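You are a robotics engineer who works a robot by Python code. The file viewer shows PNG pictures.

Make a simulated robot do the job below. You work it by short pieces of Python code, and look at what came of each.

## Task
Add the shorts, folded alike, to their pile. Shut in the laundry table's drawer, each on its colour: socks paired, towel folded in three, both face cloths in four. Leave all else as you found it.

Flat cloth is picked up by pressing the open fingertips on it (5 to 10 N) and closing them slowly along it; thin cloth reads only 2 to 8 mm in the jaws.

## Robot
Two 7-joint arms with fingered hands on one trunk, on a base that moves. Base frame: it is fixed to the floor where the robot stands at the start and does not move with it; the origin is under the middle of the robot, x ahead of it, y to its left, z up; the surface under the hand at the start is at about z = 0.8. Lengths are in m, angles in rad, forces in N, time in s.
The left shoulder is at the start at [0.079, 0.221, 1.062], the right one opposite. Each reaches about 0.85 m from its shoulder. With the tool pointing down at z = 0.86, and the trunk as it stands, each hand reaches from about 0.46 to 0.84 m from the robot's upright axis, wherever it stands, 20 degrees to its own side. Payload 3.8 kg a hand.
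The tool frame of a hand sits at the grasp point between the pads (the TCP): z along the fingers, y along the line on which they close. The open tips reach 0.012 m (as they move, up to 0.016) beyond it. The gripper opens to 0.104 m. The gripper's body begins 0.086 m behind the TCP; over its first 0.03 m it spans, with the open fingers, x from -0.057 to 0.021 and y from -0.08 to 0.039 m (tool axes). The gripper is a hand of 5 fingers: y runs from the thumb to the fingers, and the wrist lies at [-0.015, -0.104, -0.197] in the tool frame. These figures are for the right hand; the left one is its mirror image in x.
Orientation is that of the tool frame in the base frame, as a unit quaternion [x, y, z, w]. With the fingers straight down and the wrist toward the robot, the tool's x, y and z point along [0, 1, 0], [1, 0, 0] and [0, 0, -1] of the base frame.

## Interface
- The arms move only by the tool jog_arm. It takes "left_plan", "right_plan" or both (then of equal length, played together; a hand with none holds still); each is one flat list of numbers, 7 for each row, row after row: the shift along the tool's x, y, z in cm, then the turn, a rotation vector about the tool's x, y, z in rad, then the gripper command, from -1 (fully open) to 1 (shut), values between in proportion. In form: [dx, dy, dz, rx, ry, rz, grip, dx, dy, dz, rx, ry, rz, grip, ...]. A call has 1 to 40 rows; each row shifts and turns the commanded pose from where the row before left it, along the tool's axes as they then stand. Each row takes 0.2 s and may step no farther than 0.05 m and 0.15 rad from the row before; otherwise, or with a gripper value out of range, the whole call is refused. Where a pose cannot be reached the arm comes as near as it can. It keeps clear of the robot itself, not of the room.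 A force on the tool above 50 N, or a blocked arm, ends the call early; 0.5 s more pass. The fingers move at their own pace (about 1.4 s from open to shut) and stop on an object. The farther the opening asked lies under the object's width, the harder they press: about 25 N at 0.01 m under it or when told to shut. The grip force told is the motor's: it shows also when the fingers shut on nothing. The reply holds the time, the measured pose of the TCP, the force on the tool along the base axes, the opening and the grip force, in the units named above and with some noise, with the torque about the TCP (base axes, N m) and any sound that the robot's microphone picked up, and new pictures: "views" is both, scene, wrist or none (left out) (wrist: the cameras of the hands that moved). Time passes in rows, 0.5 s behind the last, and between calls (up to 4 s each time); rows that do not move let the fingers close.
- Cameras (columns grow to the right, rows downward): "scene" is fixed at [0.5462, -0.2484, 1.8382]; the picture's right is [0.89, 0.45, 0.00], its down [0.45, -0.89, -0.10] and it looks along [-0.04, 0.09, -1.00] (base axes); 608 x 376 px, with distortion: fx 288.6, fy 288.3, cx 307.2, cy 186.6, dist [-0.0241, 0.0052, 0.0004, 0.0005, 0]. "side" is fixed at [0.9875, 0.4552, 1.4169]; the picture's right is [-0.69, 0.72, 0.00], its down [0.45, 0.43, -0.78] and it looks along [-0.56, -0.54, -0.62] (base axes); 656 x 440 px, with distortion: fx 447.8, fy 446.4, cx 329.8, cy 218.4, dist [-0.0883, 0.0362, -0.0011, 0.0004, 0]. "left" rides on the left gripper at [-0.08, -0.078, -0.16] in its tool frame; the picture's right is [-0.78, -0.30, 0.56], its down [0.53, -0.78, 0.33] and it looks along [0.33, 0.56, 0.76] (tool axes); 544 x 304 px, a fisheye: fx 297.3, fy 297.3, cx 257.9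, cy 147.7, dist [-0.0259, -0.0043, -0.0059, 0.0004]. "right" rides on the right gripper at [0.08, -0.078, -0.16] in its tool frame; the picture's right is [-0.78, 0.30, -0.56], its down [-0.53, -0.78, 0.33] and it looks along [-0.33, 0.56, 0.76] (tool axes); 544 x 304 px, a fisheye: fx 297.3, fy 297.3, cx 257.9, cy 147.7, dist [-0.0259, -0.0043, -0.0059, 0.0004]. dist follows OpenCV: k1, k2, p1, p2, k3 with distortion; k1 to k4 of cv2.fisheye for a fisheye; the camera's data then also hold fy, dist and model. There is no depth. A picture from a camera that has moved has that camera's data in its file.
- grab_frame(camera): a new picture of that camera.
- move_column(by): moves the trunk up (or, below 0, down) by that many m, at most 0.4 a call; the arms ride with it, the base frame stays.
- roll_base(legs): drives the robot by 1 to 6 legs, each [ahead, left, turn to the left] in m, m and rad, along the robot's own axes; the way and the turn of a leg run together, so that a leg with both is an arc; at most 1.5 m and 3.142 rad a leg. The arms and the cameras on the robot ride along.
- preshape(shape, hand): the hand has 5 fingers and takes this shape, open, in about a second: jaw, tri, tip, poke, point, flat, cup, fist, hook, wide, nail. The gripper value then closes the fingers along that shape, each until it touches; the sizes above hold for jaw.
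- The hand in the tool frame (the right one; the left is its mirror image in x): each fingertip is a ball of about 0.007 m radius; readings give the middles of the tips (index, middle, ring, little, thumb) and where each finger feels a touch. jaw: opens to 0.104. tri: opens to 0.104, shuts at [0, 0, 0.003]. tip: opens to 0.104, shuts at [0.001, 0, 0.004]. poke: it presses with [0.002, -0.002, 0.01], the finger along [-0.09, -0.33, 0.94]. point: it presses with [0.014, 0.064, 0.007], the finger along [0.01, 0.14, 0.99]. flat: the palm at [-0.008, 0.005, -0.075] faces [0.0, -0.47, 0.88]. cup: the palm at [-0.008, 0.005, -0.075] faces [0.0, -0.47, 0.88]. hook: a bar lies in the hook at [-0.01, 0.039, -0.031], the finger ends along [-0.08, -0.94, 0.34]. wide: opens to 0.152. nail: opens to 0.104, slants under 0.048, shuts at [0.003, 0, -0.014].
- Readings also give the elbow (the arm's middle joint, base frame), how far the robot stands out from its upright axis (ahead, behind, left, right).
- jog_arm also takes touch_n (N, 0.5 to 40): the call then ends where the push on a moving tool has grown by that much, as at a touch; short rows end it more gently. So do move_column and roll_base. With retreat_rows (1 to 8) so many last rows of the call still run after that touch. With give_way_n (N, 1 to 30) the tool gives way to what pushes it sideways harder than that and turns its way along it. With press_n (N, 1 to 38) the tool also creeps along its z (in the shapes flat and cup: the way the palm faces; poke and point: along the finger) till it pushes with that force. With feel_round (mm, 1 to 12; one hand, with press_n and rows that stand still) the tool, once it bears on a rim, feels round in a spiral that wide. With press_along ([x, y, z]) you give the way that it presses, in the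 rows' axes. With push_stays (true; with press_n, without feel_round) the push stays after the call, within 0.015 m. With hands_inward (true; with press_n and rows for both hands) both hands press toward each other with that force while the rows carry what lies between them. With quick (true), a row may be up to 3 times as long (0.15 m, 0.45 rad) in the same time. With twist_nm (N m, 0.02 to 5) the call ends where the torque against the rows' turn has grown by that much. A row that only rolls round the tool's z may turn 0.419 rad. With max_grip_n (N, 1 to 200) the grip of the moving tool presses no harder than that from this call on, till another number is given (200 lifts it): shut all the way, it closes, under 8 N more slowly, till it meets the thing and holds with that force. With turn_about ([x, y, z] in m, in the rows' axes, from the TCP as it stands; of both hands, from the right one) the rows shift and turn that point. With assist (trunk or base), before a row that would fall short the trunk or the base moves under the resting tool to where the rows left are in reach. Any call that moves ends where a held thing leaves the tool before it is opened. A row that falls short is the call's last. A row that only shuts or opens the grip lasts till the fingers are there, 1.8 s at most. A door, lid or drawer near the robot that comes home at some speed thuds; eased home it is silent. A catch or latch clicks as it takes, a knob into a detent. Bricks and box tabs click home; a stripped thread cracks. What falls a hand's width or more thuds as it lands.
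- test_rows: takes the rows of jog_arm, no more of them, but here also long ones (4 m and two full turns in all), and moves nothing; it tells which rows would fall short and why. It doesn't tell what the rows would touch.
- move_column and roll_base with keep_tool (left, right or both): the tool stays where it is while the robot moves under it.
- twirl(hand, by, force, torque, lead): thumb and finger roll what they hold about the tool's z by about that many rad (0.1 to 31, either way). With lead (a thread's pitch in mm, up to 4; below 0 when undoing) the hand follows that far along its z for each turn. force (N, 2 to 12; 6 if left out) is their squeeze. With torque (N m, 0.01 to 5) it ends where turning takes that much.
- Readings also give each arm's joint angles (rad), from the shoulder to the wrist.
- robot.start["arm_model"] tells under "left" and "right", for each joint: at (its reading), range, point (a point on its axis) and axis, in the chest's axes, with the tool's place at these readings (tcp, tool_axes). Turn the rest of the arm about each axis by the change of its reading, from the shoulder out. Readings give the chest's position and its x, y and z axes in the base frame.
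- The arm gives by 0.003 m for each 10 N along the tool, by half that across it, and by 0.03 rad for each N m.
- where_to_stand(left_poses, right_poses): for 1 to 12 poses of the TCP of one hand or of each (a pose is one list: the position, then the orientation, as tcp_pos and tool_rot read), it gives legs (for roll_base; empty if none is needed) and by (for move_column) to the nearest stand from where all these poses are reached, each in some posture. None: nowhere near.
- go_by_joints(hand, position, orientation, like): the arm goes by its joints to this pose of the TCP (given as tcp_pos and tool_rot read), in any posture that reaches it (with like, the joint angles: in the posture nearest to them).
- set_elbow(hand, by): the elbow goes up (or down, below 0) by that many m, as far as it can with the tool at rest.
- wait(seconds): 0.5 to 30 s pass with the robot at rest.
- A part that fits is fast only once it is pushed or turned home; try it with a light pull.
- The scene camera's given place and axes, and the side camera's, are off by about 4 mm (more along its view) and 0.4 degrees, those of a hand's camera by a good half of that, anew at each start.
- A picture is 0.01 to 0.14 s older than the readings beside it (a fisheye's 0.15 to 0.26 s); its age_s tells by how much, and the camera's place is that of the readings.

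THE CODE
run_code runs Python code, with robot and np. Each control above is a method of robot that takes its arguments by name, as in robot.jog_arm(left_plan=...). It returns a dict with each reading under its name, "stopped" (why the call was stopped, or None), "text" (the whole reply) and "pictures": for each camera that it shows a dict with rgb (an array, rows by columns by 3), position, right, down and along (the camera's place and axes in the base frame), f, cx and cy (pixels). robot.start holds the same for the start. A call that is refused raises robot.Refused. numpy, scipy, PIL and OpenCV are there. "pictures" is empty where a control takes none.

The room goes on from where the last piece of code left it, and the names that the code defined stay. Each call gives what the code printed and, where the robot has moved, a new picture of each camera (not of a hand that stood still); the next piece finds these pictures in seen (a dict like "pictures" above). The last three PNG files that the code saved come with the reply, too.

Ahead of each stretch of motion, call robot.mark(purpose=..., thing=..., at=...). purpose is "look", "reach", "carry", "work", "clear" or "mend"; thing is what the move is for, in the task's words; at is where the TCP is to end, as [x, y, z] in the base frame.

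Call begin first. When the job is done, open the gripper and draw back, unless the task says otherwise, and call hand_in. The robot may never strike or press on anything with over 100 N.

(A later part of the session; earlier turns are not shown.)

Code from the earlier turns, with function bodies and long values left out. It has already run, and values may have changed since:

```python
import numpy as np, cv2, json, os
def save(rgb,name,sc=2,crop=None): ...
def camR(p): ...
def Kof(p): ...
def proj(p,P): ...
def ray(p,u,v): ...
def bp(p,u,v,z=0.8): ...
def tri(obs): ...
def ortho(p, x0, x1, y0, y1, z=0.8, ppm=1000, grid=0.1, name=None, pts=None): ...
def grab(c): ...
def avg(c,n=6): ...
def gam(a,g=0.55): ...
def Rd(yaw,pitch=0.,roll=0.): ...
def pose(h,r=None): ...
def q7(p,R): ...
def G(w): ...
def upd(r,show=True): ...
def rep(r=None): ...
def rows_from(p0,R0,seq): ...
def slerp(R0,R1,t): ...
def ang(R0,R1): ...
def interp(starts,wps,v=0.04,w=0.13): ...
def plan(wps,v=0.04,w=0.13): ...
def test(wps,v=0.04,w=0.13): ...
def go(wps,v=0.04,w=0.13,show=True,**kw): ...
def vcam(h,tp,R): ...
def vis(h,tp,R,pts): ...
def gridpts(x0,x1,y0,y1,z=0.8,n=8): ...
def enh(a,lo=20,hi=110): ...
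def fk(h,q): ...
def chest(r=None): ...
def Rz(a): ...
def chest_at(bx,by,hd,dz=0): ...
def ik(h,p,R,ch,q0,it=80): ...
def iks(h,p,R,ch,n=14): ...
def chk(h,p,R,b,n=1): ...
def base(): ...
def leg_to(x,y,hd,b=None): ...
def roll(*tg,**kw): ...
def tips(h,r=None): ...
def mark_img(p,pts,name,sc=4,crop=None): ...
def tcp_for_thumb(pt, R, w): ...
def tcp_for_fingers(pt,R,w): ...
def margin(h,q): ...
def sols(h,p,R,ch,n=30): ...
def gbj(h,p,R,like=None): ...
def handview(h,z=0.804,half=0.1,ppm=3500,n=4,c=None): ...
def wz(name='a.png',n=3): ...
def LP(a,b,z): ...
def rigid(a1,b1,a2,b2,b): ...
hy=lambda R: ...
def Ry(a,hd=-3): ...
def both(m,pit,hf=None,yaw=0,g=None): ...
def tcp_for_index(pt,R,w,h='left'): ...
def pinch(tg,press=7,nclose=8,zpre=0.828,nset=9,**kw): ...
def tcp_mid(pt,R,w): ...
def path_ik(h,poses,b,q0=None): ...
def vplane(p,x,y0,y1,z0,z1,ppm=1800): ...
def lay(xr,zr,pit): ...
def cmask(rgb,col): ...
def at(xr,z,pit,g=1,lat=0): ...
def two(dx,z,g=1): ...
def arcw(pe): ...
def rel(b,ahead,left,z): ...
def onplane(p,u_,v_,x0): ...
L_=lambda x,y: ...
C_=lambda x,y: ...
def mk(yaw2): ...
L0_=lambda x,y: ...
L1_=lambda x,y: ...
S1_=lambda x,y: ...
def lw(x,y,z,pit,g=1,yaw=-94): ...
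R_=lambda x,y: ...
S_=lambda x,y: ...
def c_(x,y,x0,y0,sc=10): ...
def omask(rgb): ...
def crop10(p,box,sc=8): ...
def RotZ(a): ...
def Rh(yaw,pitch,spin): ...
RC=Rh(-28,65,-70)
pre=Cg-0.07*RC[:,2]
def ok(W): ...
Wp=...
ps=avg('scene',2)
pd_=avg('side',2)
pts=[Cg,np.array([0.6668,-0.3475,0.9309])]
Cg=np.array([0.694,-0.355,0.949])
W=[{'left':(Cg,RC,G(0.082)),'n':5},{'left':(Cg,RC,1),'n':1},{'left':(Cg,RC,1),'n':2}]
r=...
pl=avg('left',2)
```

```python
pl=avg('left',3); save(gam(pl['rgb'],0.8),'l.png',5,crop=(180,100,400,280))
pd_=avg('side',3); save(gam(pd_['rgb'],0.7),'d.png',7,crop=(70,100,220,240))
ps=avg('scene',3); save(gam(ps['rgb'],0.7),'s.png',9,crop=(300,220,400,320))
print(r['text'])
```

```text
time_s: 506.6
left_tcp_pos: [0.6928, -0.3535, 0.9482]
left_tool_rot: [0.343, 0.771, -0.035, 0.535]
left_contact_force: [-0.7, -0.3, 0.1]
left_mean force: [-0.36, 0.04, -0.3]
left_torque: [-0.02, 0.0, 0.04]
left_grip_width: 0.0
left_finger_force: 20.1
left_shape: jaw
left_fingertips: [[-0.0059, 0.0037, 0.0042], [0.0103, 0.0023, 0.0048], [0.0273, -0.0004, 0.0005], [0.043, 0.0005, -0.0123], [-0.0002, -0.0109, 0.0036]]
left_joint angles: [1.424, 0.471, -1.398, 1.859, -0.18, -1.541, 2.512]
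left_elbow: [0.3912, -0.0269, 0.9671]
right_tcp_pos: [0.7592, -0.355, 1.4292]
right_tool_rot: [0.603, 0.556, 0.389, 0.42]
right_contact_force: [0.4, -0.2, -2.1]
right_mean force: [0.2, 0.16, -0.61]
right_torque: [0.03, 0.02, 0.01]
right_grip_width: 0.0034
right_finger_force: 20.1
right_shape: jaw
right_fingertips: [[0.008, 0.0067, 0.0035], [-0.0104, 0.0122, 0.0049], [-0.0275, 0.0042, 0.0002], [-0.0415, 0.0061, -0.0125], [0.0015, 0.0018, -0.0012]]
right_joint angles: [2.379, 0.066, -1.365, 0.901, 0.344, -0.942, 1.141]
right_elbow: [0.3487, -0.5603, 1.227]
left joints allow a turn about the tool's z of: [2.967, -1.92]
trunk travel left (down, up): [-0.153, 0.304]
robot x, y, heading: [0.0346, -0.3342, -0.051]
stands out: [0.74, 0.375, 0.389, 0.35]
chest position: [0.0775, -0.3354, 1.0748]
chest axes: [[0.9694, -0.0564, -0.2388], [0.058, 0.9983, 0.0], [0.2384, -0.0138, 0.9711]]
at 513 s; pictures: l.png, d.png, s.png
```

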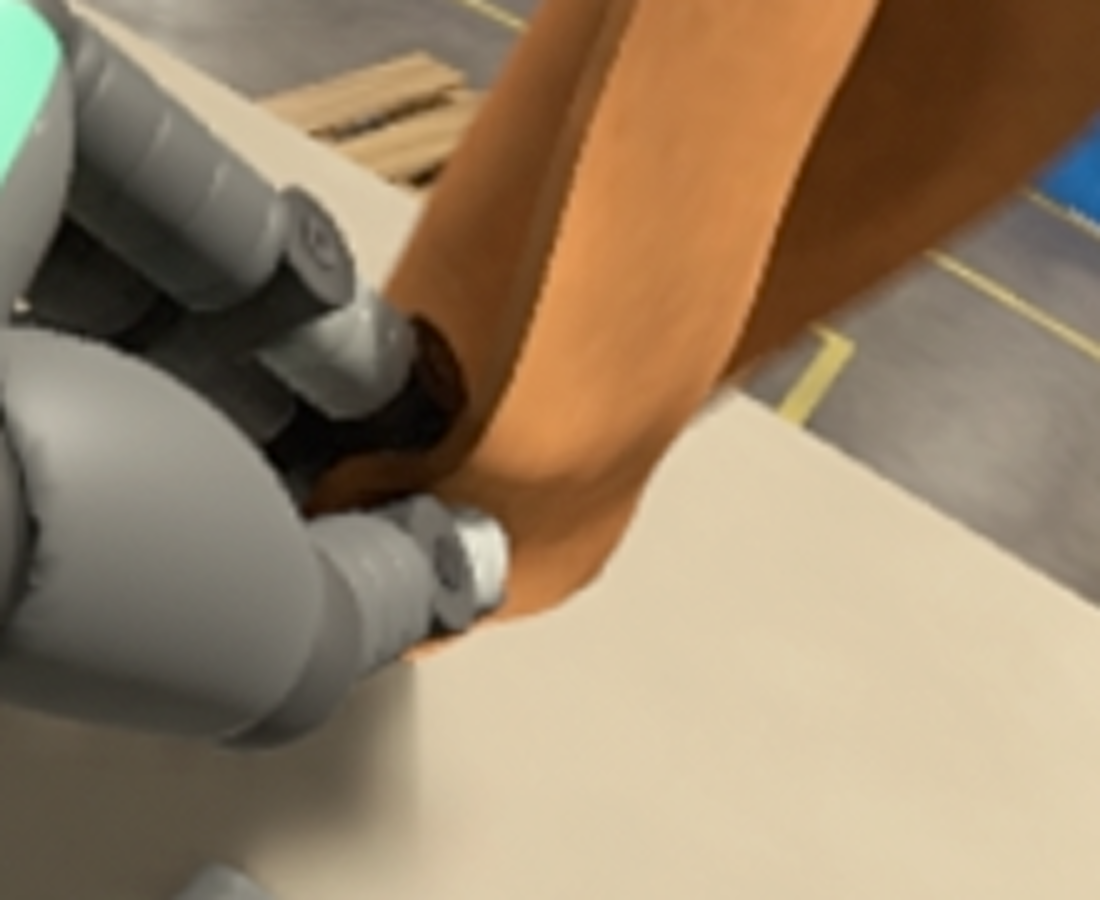

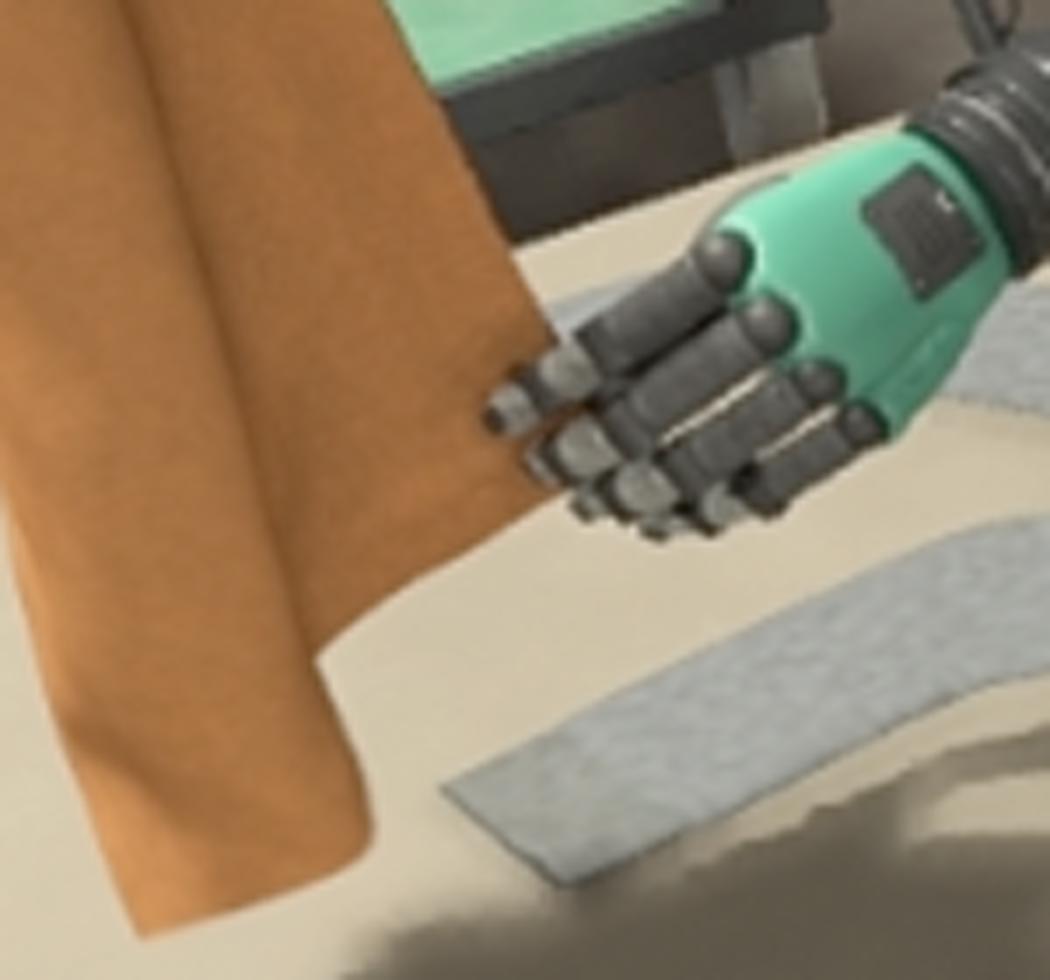

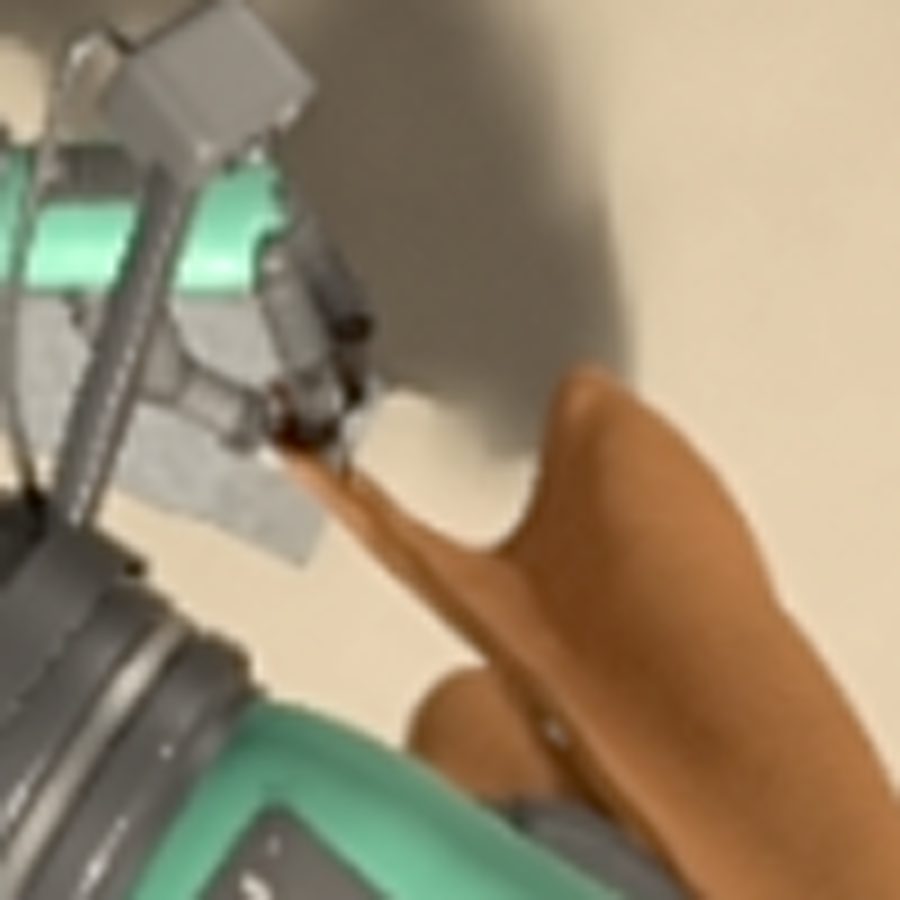

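```python
from scipy.spatial.transform import Rotation as Rot, Slerp
def slerp(Ra,Rb,t): return Slerp([0,1],Rot.from_matrix([Ra,Rb]))(t).as_matrix()
A0,RA0=pose('right'); C0,RC0=pose('left')
A1=np.array([0.715,-0.47,1.175]); RA1=Rd(17,50); RC1=Rd(-23,50)
lat=np.array([0.051,0.9987,0])
W=[]
for th,za,fx in [(15,1.429,0.12),(30,1.425,0.28),(45,1.41,0.46),(60,1.36,0.65),(75,1.275,0.84),(90,1.175,1.0)]:
    t=np.radians(th); A=A0+(A1-A0)*fx; A[2]=za
    d=np.array([-0.066*(1-th/90)**2,0,0]); L=np.sqrt((0.485-0.017*min(1,th/30))**2-d[0]**2)
    C=A+d+L*(lat*np.sin(t)+np.array([0,0,-np.cos(t)]))
    W.append({'right':(A,slerp(RA0,RA1,th/90),1),'left':(C,slerp(RC0,RC1,th/90),1),'n':4})
    print(np.round(A,3),np.round(C,3))
if ok(W):
    robot.mark(purpose='work',thing='towel (spread it)',at=C.tolist())
    r=go(W,max_grip_n=20)
```

```text
[ 0.754 -0.369  1.429] [ 0.714 -0.246  0.971]
[ 0.747 -0.387  1.425] [ 0.729 -0.154  1.02 ]
[ 0.739 -0.408  1.41 ] [ 0.739 -0.078  1.079]
[ 0.73 -0.43  1.36] [ 0.744 -0.025  1.126]
[ 0.722 -0.452  1.275] [ 0.743 -0.     1.154]
[ 0.715 -0.47   1.175] [ 0.739 -0.003  1.175]
t 522.4 stopped: None base [0.0345, -0.3343, -0.051] chest [0.0777, -0.3347, 1.0753]
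  left [ 0.7398 -0.0061  1.1754] yaw -23.4 z [ 0.7  -0.3  -0.64] F [0.4, 0.2, -0.7] w 0.0 gf 20.1 elb [0.2458, 0.1486, 1.0971]
  right [ 0.7145 -0.4699  1.1736] yaw 17.1 z [ 0.73  0.23 -0.65] F [0.7, 0.1, 0.5] w 0.0037 gf 20.4 elb [0.2994, -0.7721, 1.1031]
   | left joints allow a turn about the tool's z of: [1.396, 0.0]
   | right joints allow a turn about the tool's z of: [2.793, -0.349]
at 522 s; pictures: scene, right, left, side
```

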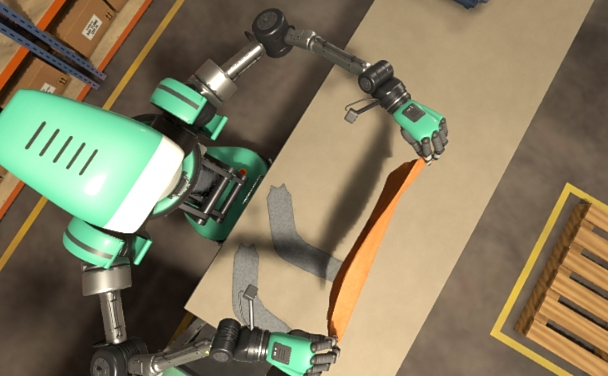

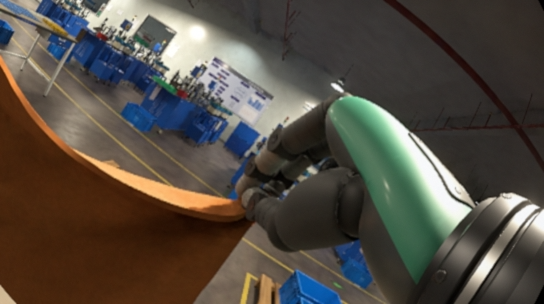

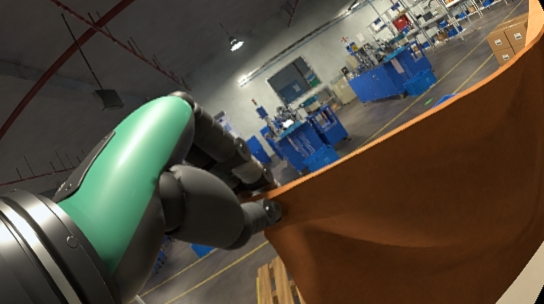

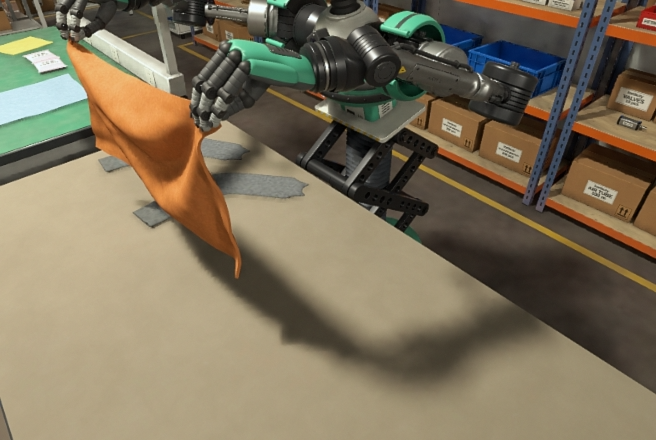

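```python
ps=avg('scene',3); pd_=avg('side',3)
save(gam(pd_['rgb'],0.8),'d.png',4,crop=(40,20,300,300))
save(gam(ps['rgb'],0.8),'s.png',5,crop=(300,140,460,360))
```

```text
at 525 s; pictures: d.png, s.png
```

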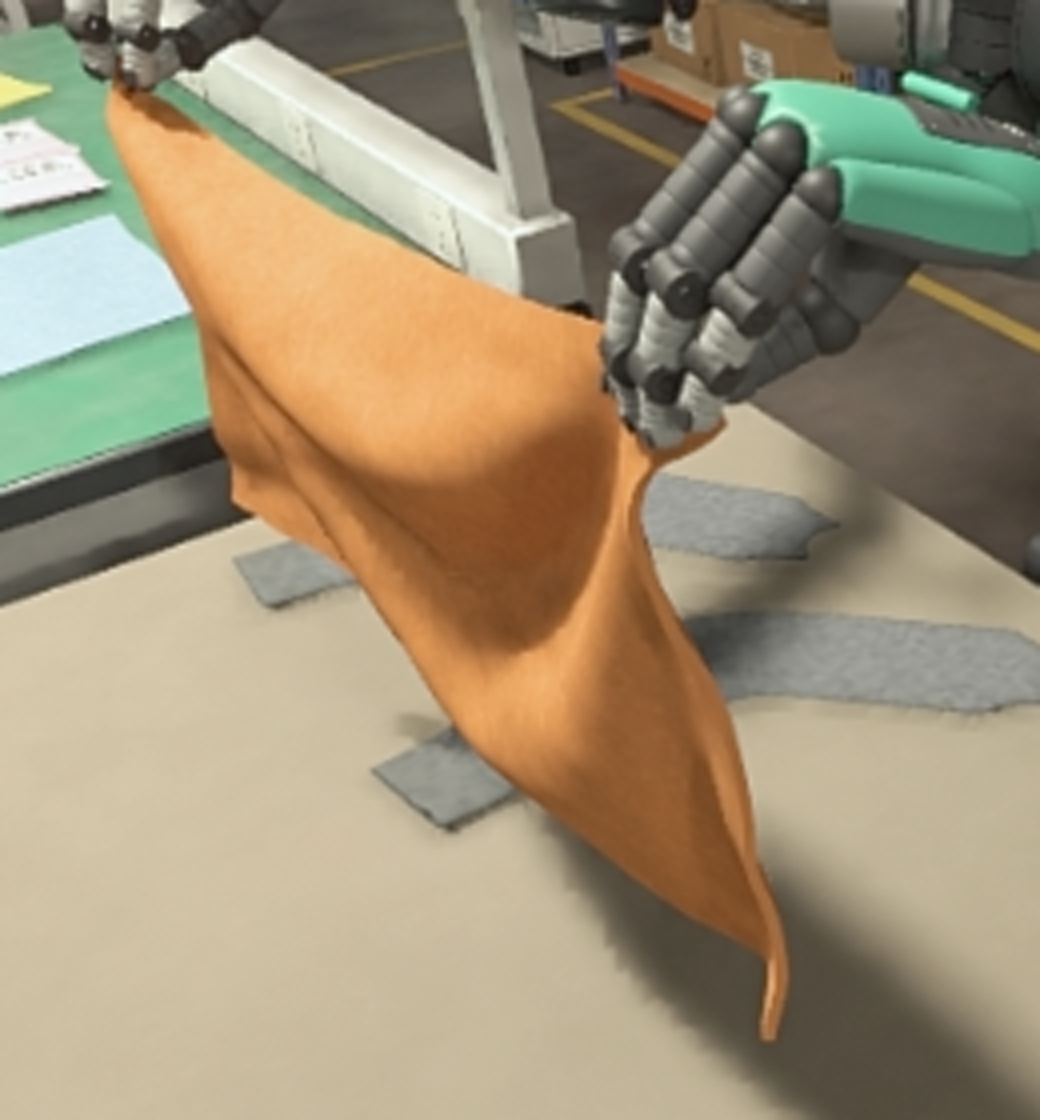

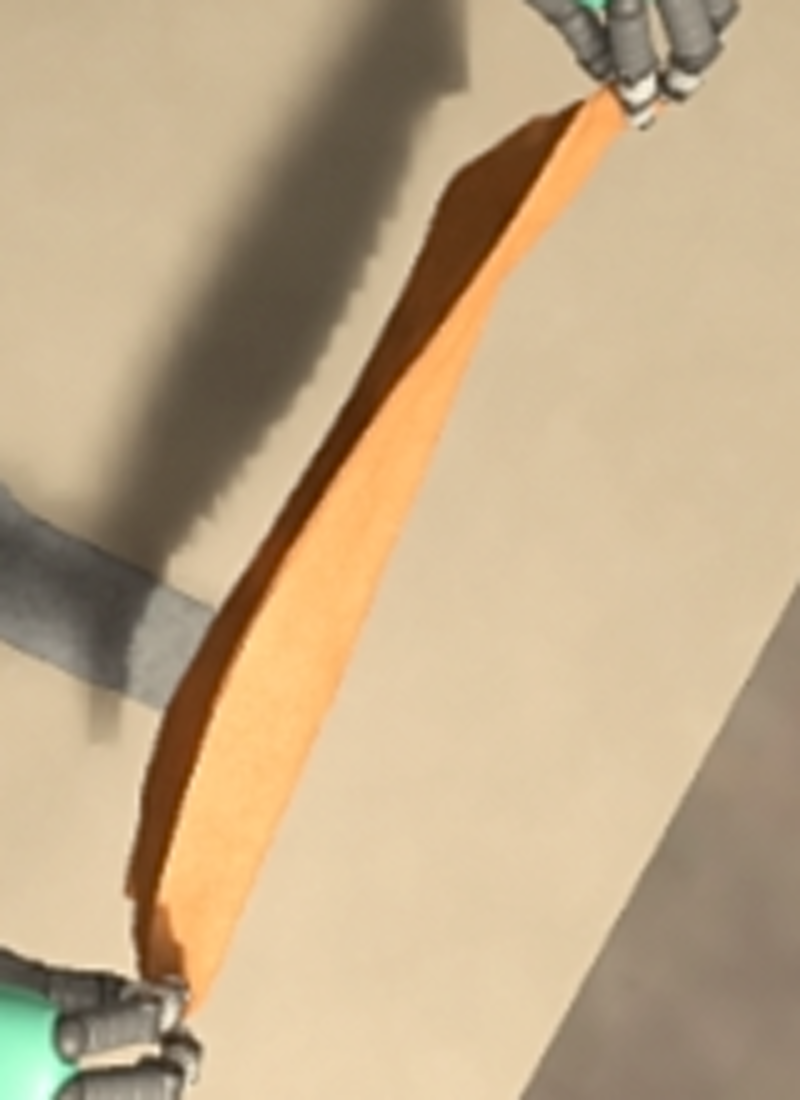

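```python
print('B',tri([(pd_,98.3,144.6),(ps,300+125/5-.5,140+895/5-.5)]))
for nm,(uu,vv) in {'B':(98.3,144.6),'D':(231.6,279.6)}.items():
    o=np.array(pd_['position']); d=ray(pd_,uu,vv); d=d[1] if isinstance(d,tuple) else d
    for x in (0.68,0.70,0.72,0.74,0.76): print(nm,np.round(o+d*(x-o[0])/d[0],3))
bT=(0.03,0.10,-4)
def rl(a,l,z,b=bT):
    h=np.radians(b[2]); return np.array([b[0]+a*np.cos(h)-l*np.sin(h),b[1]+a*np.sin(h)+l*np.cos(h),z])
path_ik('right',[(rl(0.68,-0.10,1.175),Rd(16,50)),(rl(0.70,-0.10,1.08),Rd(20,45)),(rl(0.55,-0.10,0.97),Rd(40,40)),(rl(0.45,-0.10,0.88),Rd(55,40)),(rl(0.39,-0.10,0.84),Rd(65,40)),(rl(0.39,-0.10,0.84),Rd(80,45))],bT)
path_ik('left',[(rl(0.68,0.37,1.175),Rd(-24,50)),(rl(0.70,0.37,1.08),Rd(-24,45)),(rl(0.55,0.37,0.97),Rd(-35,35)),(rl(0.45,0.37,0.88),Rd(-45,30)),(rl(0.39,0.37,0.84),Rd(-50,25)),
  (rl(0.55,0.15,0.9),Rd(-60,15)),(rl(0.66,-0.10,0.81),Rd(-70,5)),(rl(0.68,-0.10,0.81),Rd(-70,0)),(rl(0.68,-0.10,0.81),Rd(-94,0)),(rl(0.68,-0.10,0.81),Rd(-50,0))],bT)
```

```text
B (array([ 0.7303, -0.4981,  0.9487]), array([0.0009, 0.0009]))
B [ 0.68  -0.681  0.858]
B [ 0.7   -0.607  0.895]
B [ 0.72  -0.533  0.931]
B [ 0.74  -0.459  0.967]
B [ 0.76  -0.385  1.004]
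D [ 0.68  -0.114  0.77 ]
D [ 0.7   -0.077  0.812]
D [ 0.72  -0.04   0.854]
D [ 0.74  -0.003  0.896]
D [0.76  0.034 0.938]
   right [ 0.701 -0.047  1.175] [ 1.97  0.87 -1.29  1.8   0.71 -0.74  0.96] err 0.000 m 0.71 [ 0.29 -0.35  1.1 ]
   right [ 0.721 -0.049  1.08 ] [ 1.84  0.89 -1.37  1.77  0.69 -0.59  0.92] err 0.000 m 0.74 [ 0.29 -0.35  1.07]
   right [ 0.572 -0.038  0.97 ] [ 1.78  1.3  -1.56  2.21  0.98 -0.26  0.58] err 0.000 m 0.30 [ 0.18 -0.41  1.06]
   right [ 0.472 -0.031  0.88 ] [ 2.4   1.44 -2.53  2.33  0.39  0.16  0.94] err 0.000 m 0.04 [ 0.13 -0.42  1.07]
   right [ 0.412 -0.027  0.84 ] [ 2.26  1.54 -2.53  2.35 -0.01  0.35  1.11] err 0.000 m 0.04 [ 0.11 -0.42  1.05]
   right [ 0.412 -0.027  0.84 ] [ 2.2   1.34 -2.5   2.13  0.18  0.71  0.94] err 0.000 m 0.07 [ 0.16 -0.41  1.07]
   left [0.734 0.422 1.175] [ 2.12  1.31 -1.47  1.52  1.92 -0.46 -0.27] err 0.000 m 0.85 [0.24 0.58 1.09]
   left [0.754 0.42  1.08 ] [ 1.98  1.3  -1.53  1.51  1.99 -0.37 -0.39] err 0.000 m 0.87 [0.25 0.58 1.08]
   left [0.604 0.431 0.97 ] [ 1.84  1.74 -1.57  1.92  2.36 -0.5  -0.84] err 0.000 m 0.50 [0.13 0.61 1.06]
   left [0.505 0.438 0.88 ] [ 1.85  1.98 -1.79  2.04  2.58 -0.66 -1.29] err 0.000 m 0.28 [0.06 0.6  1.05]
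   left [0.445 0.442 0.84 ] [ 1.81  2.1  -1.84  2.11  2.54 -0.76 -1.39] err 0.000 m 0.32 [0.02 0.59 1.05]
   left [0.589 0.211 0.9  ] [ 1.7   1.19 -1.44  1.93  1.83 -0.74 -0.36] err 0.000 m 0.58 [0.28 0.57 1.05]
   left [ 0.681 -0.046  0.81 ] [ 1.67  0.12 -1.5   0.9   1.75 -0.85 -0.51] err 0.000 m 0.52 [0.42 0.3  1.02]
   left [ 0.701 -0.047  0.81 ] [ 1.7  -0.09 -1.48  0.53  1.8  -0.98 -0.66] err 0.000 m 0.32 [0.41 0.24 1.03]
   left [ 0.701 -0.047  0.81 ] [ 1.71 -0.3  -1.32  0.07  1.91 -1.26 -1.32] err 0.028 m 0.04 [0.39 0.18 1.04]
   left [ 0.701 -0.047  0.81 ] [ 1.72 -0.36 -1.57  0.07  1.82 -0.94 -0.48] err 0.027 m 0.04 [0.38 0.17 1.04]
at 525 s; pictures: none, as the robot has not moved
```

```python
robot.mark(purpose='carry',thing='towel',at=rl(0.686,-0.10,1.175).tolist())
r=roll(bT)
```

```text
t 528.8 stopped: None base [0.0321, 0.0914, -0.076] chest [0.0732, 0.0883, 1.0748]
  left [0.7418 0.4066 1.1738] yaw -24.2 z [ 0.7  -0.32 -0.64] F [-0.3, -0.3, -0.3] w 0.0 gf 20.2 elb [0.2479, 0.5702, 1.0994]
  right [ 0.71   -0.0575  1.1739] yaw 16.2 z [ 0.73  0.21 -0.65] F [0.4, 0.0, -0.1] w 0.0037 gf 19.8 elb [0.2891, -0.3522, 1.1075]
at 529 s; pictures: scene, right, left, side
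```

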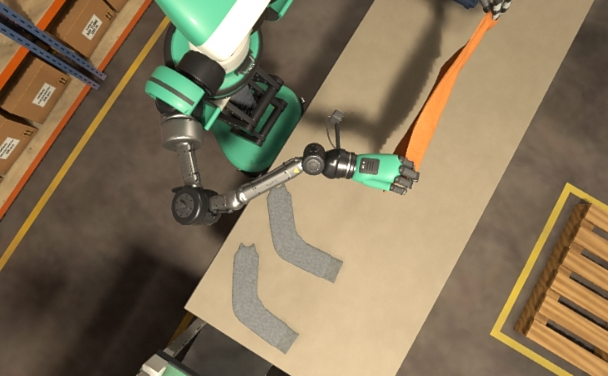

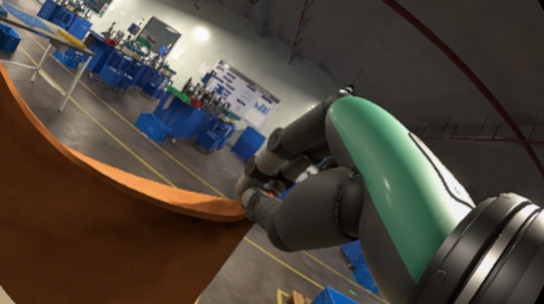

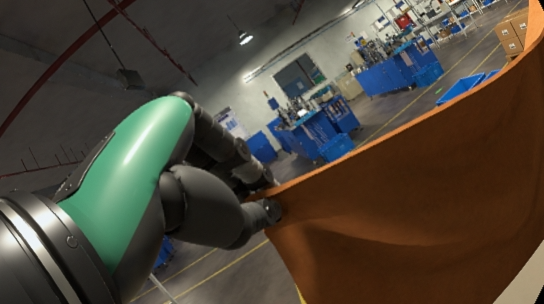

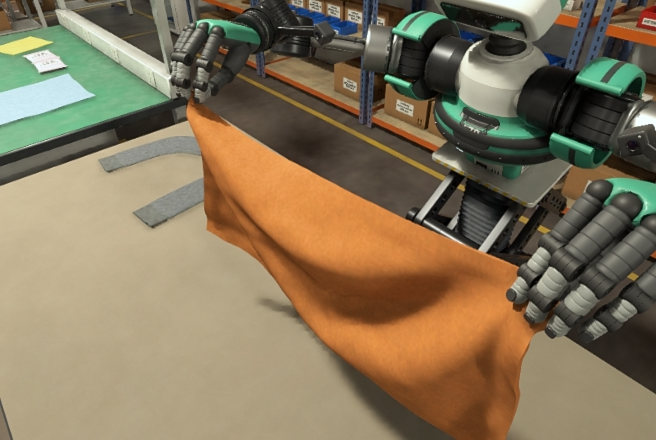

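```python
b=base(); bT=(b[0],b[1],np.degrees(b[2]))
def rl(a,l,z,b=None):
    b=b or bT
    h=np.radians(b[2]); return np.array([b[0]+a*np.cos(h)-l*np.sin(h),b[1]+a*np.sin(h)+l*np.cos(h),z])
W=[]
for a,z,yr,yl,pr_,pl_,n in [(0.69,1.10,20,-26,48,48,4),(0.655,1.035,27,-30,45,42,3),(0.575,0.965,42,-38,42,36,4),(0.485,0.895,58,-46,42,30,4),(0.42,0.85,72,-52,42,27,4),(0.39,0.835,78,-55,42,25,3)]:
    W.append({'right':(rl(a,-0.108,z),Rd(yr-4,pr_),1),'left':(rl(a,0.368,z),Rd(yl-4,pl_),1),'n':n})
if ok(W):
    robot.mark(purpose='work',thing='towel (lay it flat)',at=rl(0.39,-0.108,0.835).tolist())
    r=go(W,max_grip_n=20)
```

```text
t 535.7 stopped: None base [0.032, 0.0911, -0.076] chest [0.0737, 0.0887, 1.075]
  left [0.4481 0.4282 0.8376] yaw -58.9 z [ 0.22 -0.36 -0.91] F [0.2, 0.2, -0.3] w 0.0 gf 20.9 elb [0.0587, 0.59, 1.0803]
  right [ 0.4104 -0.0447  0.8375] yaw 74.0 z [ 0.18  0.64 -0.74] F [-0.3, 0.8, -1.2] w 0.0037 gf 19.9 elb [0.1329, -0.4265, 1.0641]
   | left joints allow a turn about the tool's z of: [2.269, -1.396]
   | right joints allow a turn about the tool's z of: [0.698, -3.491]
at 536 s; pictures: scene, right, left, side
```

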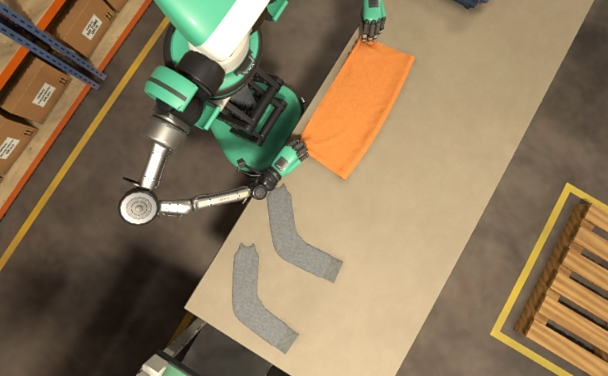

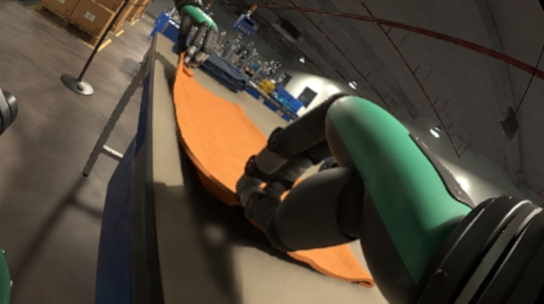

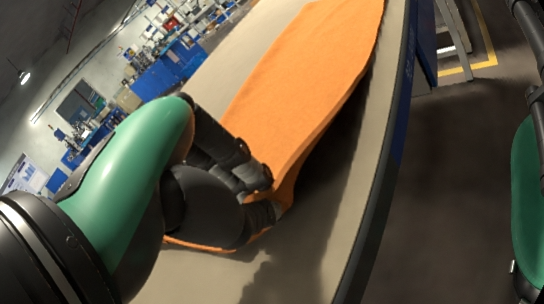

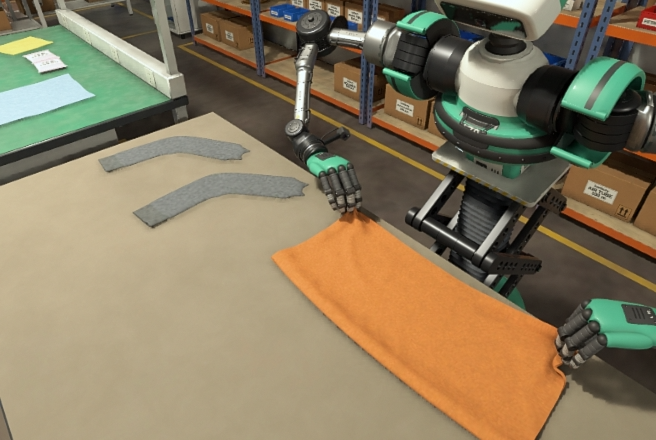

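```python
ps=avg('scene',4); pd_=avg('side',4)
ortho(ps,0.3,0.8,-0.2,0.55,z=0.805,ppm=1500,grid=0.05,name='s.png')
ortho(pd_,0.3,0.8,-0.2,0.55,z=0.805,ppm=1500,grid=0.05,name='d.png');
```

```text
at 536 s; pictures: s.png, d.png
```

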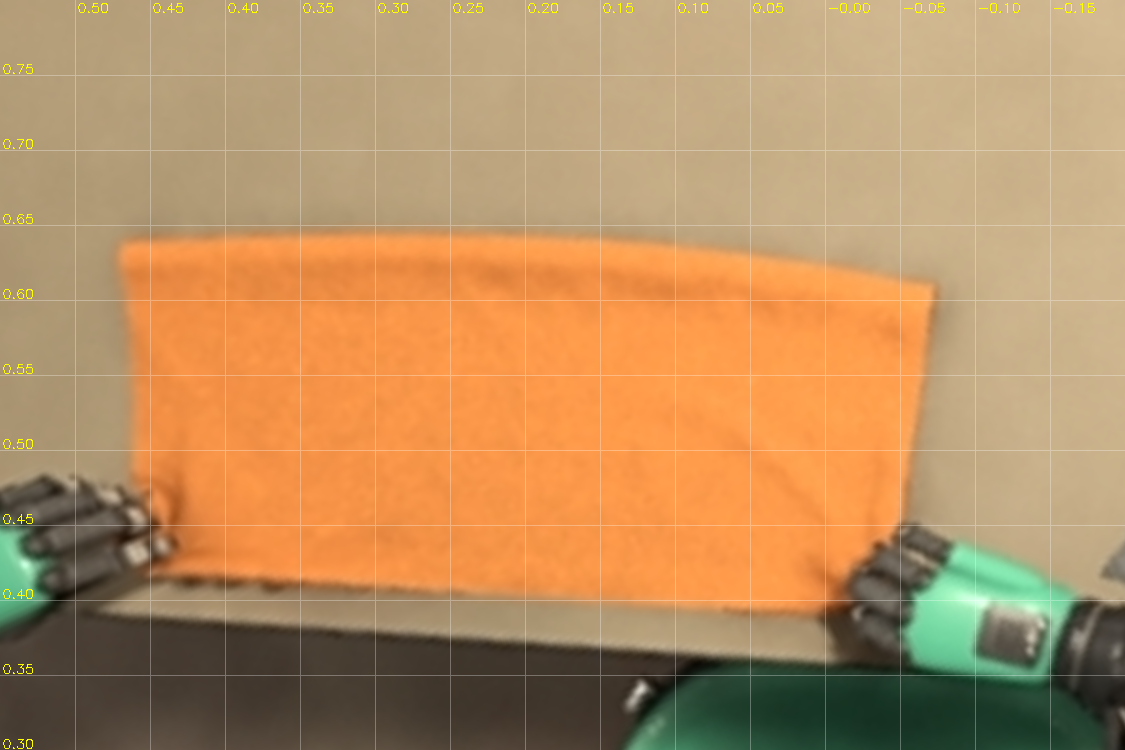

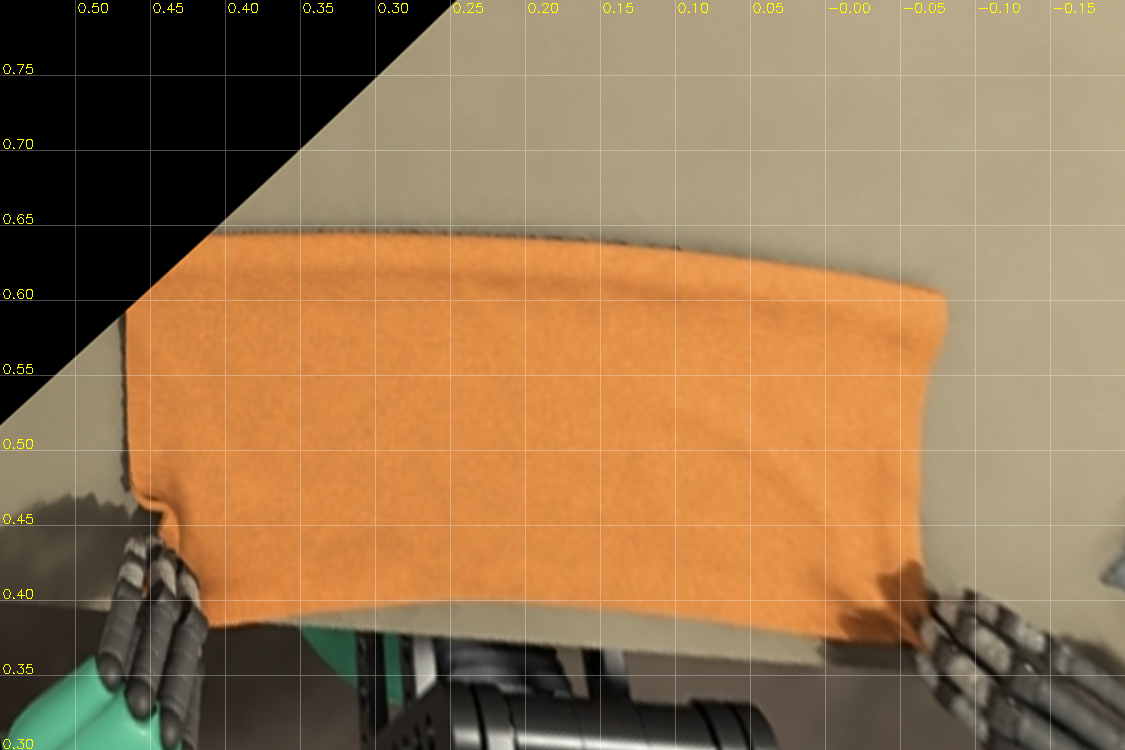

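```python
save(gam(pd_['rgb'],1.0),'d.png',8,crop=(255,200,420,340))
pr=avg('right',3); pl=avg('left',3)
save(pr['rgb'],'r.png',6,crop=(160,140,400,304))
save(pl['rgb'],'l.png',5,crop=(140,60,400,280))
```

```text
at 536 s; pictures: d.png, r.png, l.png
```

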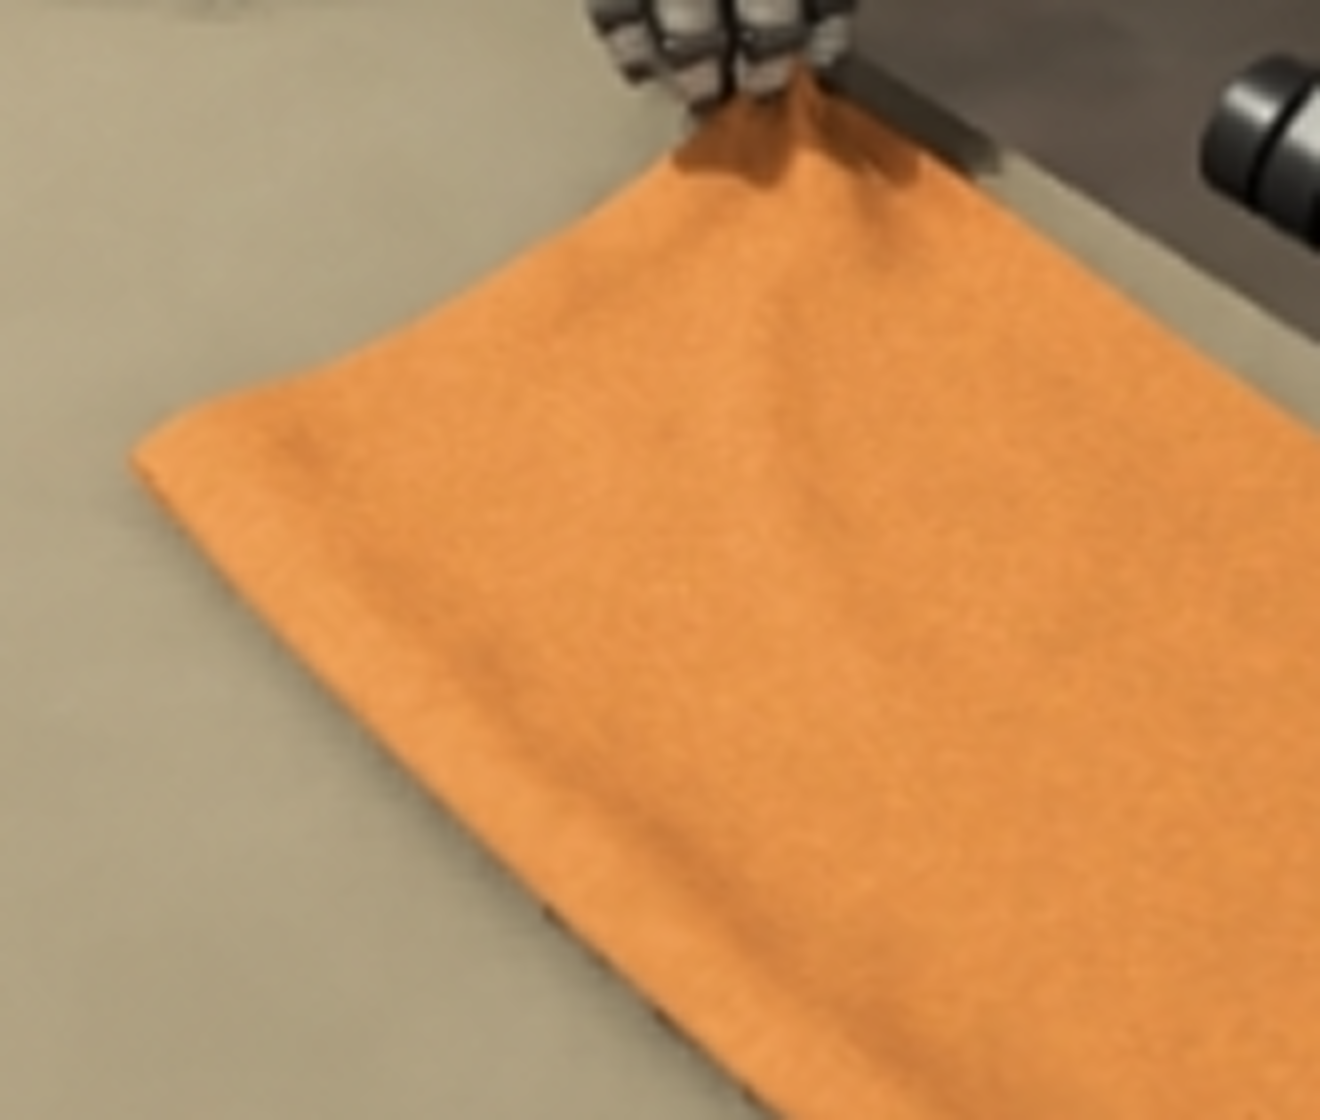

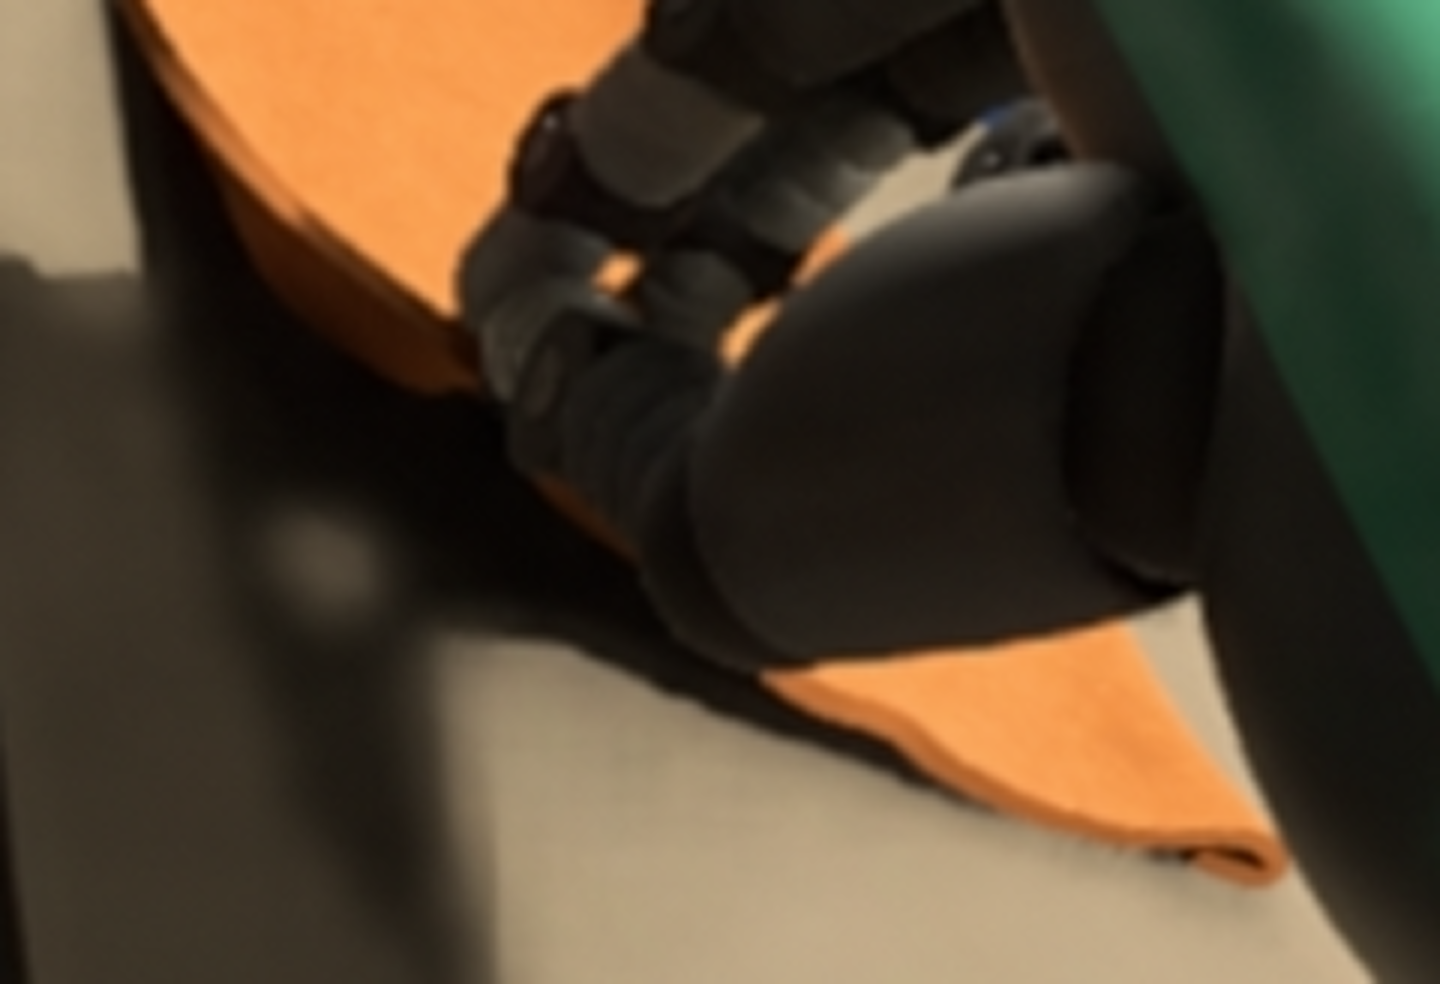

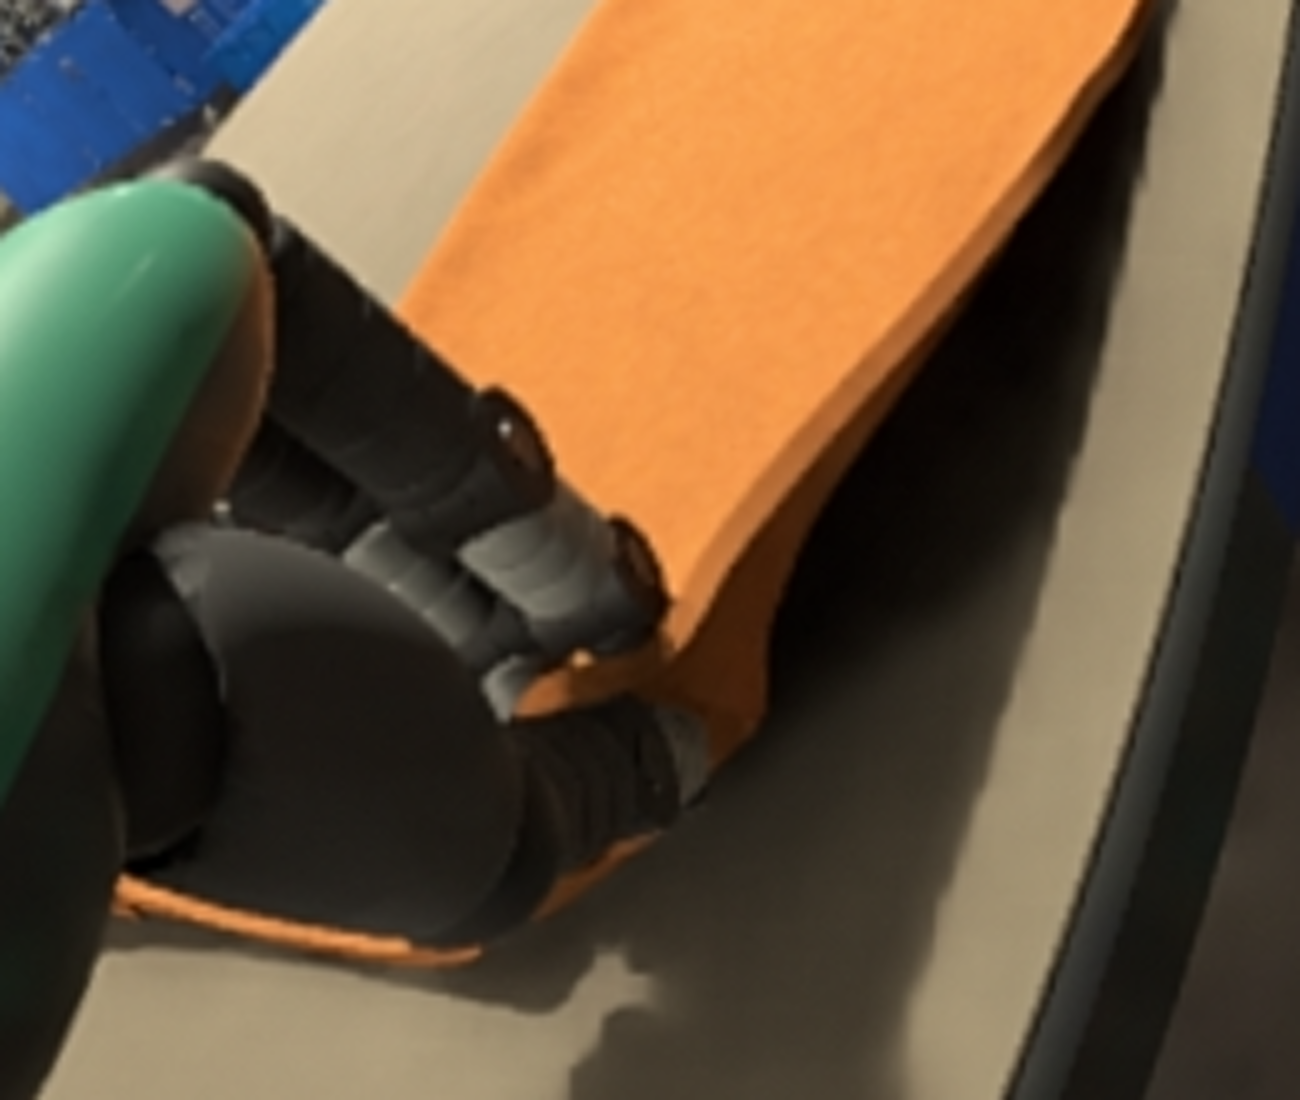

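```python
W=[{'right':(rl(0.39,-0.108,0.885),Rd(76,46),1),'left':(rl(0.39,0.368,0.885),Rd(-62,30),1),'n':4}]
if ok(W):
    robot.mark(purpose='mend',thing='towel (roll out the tucked far edge)',at=rl(0.32,-0.108,0.885).tolist())
    r=go(W,max_grip_n=20)
    r=roll((bT[0]-0.07,bT[1]+0.005,-4))
pr=avg('right',2); save(pr['rgb'],'r.png',5,crop=(160,140,420,304))
pd_=avg('side',3); ortho(pd_,0.3,0.8,-0.2,0.55,z=0.805,ppm=1500,grid=0.05,name='d.png');
```

```text
t 536.9 stopped: None base [0.032, 0.0911, -0.076] chest [0.0734, 0.0884, 1.0734]
  left [0.4485 0.4285 0.8842] yaw -62.3 z [ 0.24 -0.44 -0.87] F [1.1, 0.3, -0.4] w 0.0 gf 20.0 elb [0.0486, 0.5888, 1.0661]
  right [ 0.4147 -0.0477  0.8836] yaw 75.6 z [ 0.17  0.69 -0.7 ] F [1.6, 0.8, -0.6] w 0.0037 gf 20.6 elb [0.1189, -0.4277, 1.0597]
   | left joints allow a turn about the tool's z of: [2.269, -1.396]
   | right joints allow a turn about the tool's z of: [0.698, -3.491]
t 538.7 stopped: None base [-0.0329, 0.0949, -0.069] chest [0.0087, 0.0925, 1.0744]
  left [0.3821 0.4339 0.8827] yaw -61.9 z [ 0.24 -0.44 -0.86] F [0.4, 0.2, 0.3] w 0.0 gf 20.1 elb [-0.0213, 0.5936, 1.0643]
  right [ 0.349  -0.0403  0.8831] yaw 76.2 z [ 0.17  0.7  -0.69] F [-0.9, 0.0, -0.2] w 0.0037 gf 19.7 elb [0.0583, -0.4254, 1.063]
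at 539 s; pictures: scene, right, left, side, r.png, d.png
```

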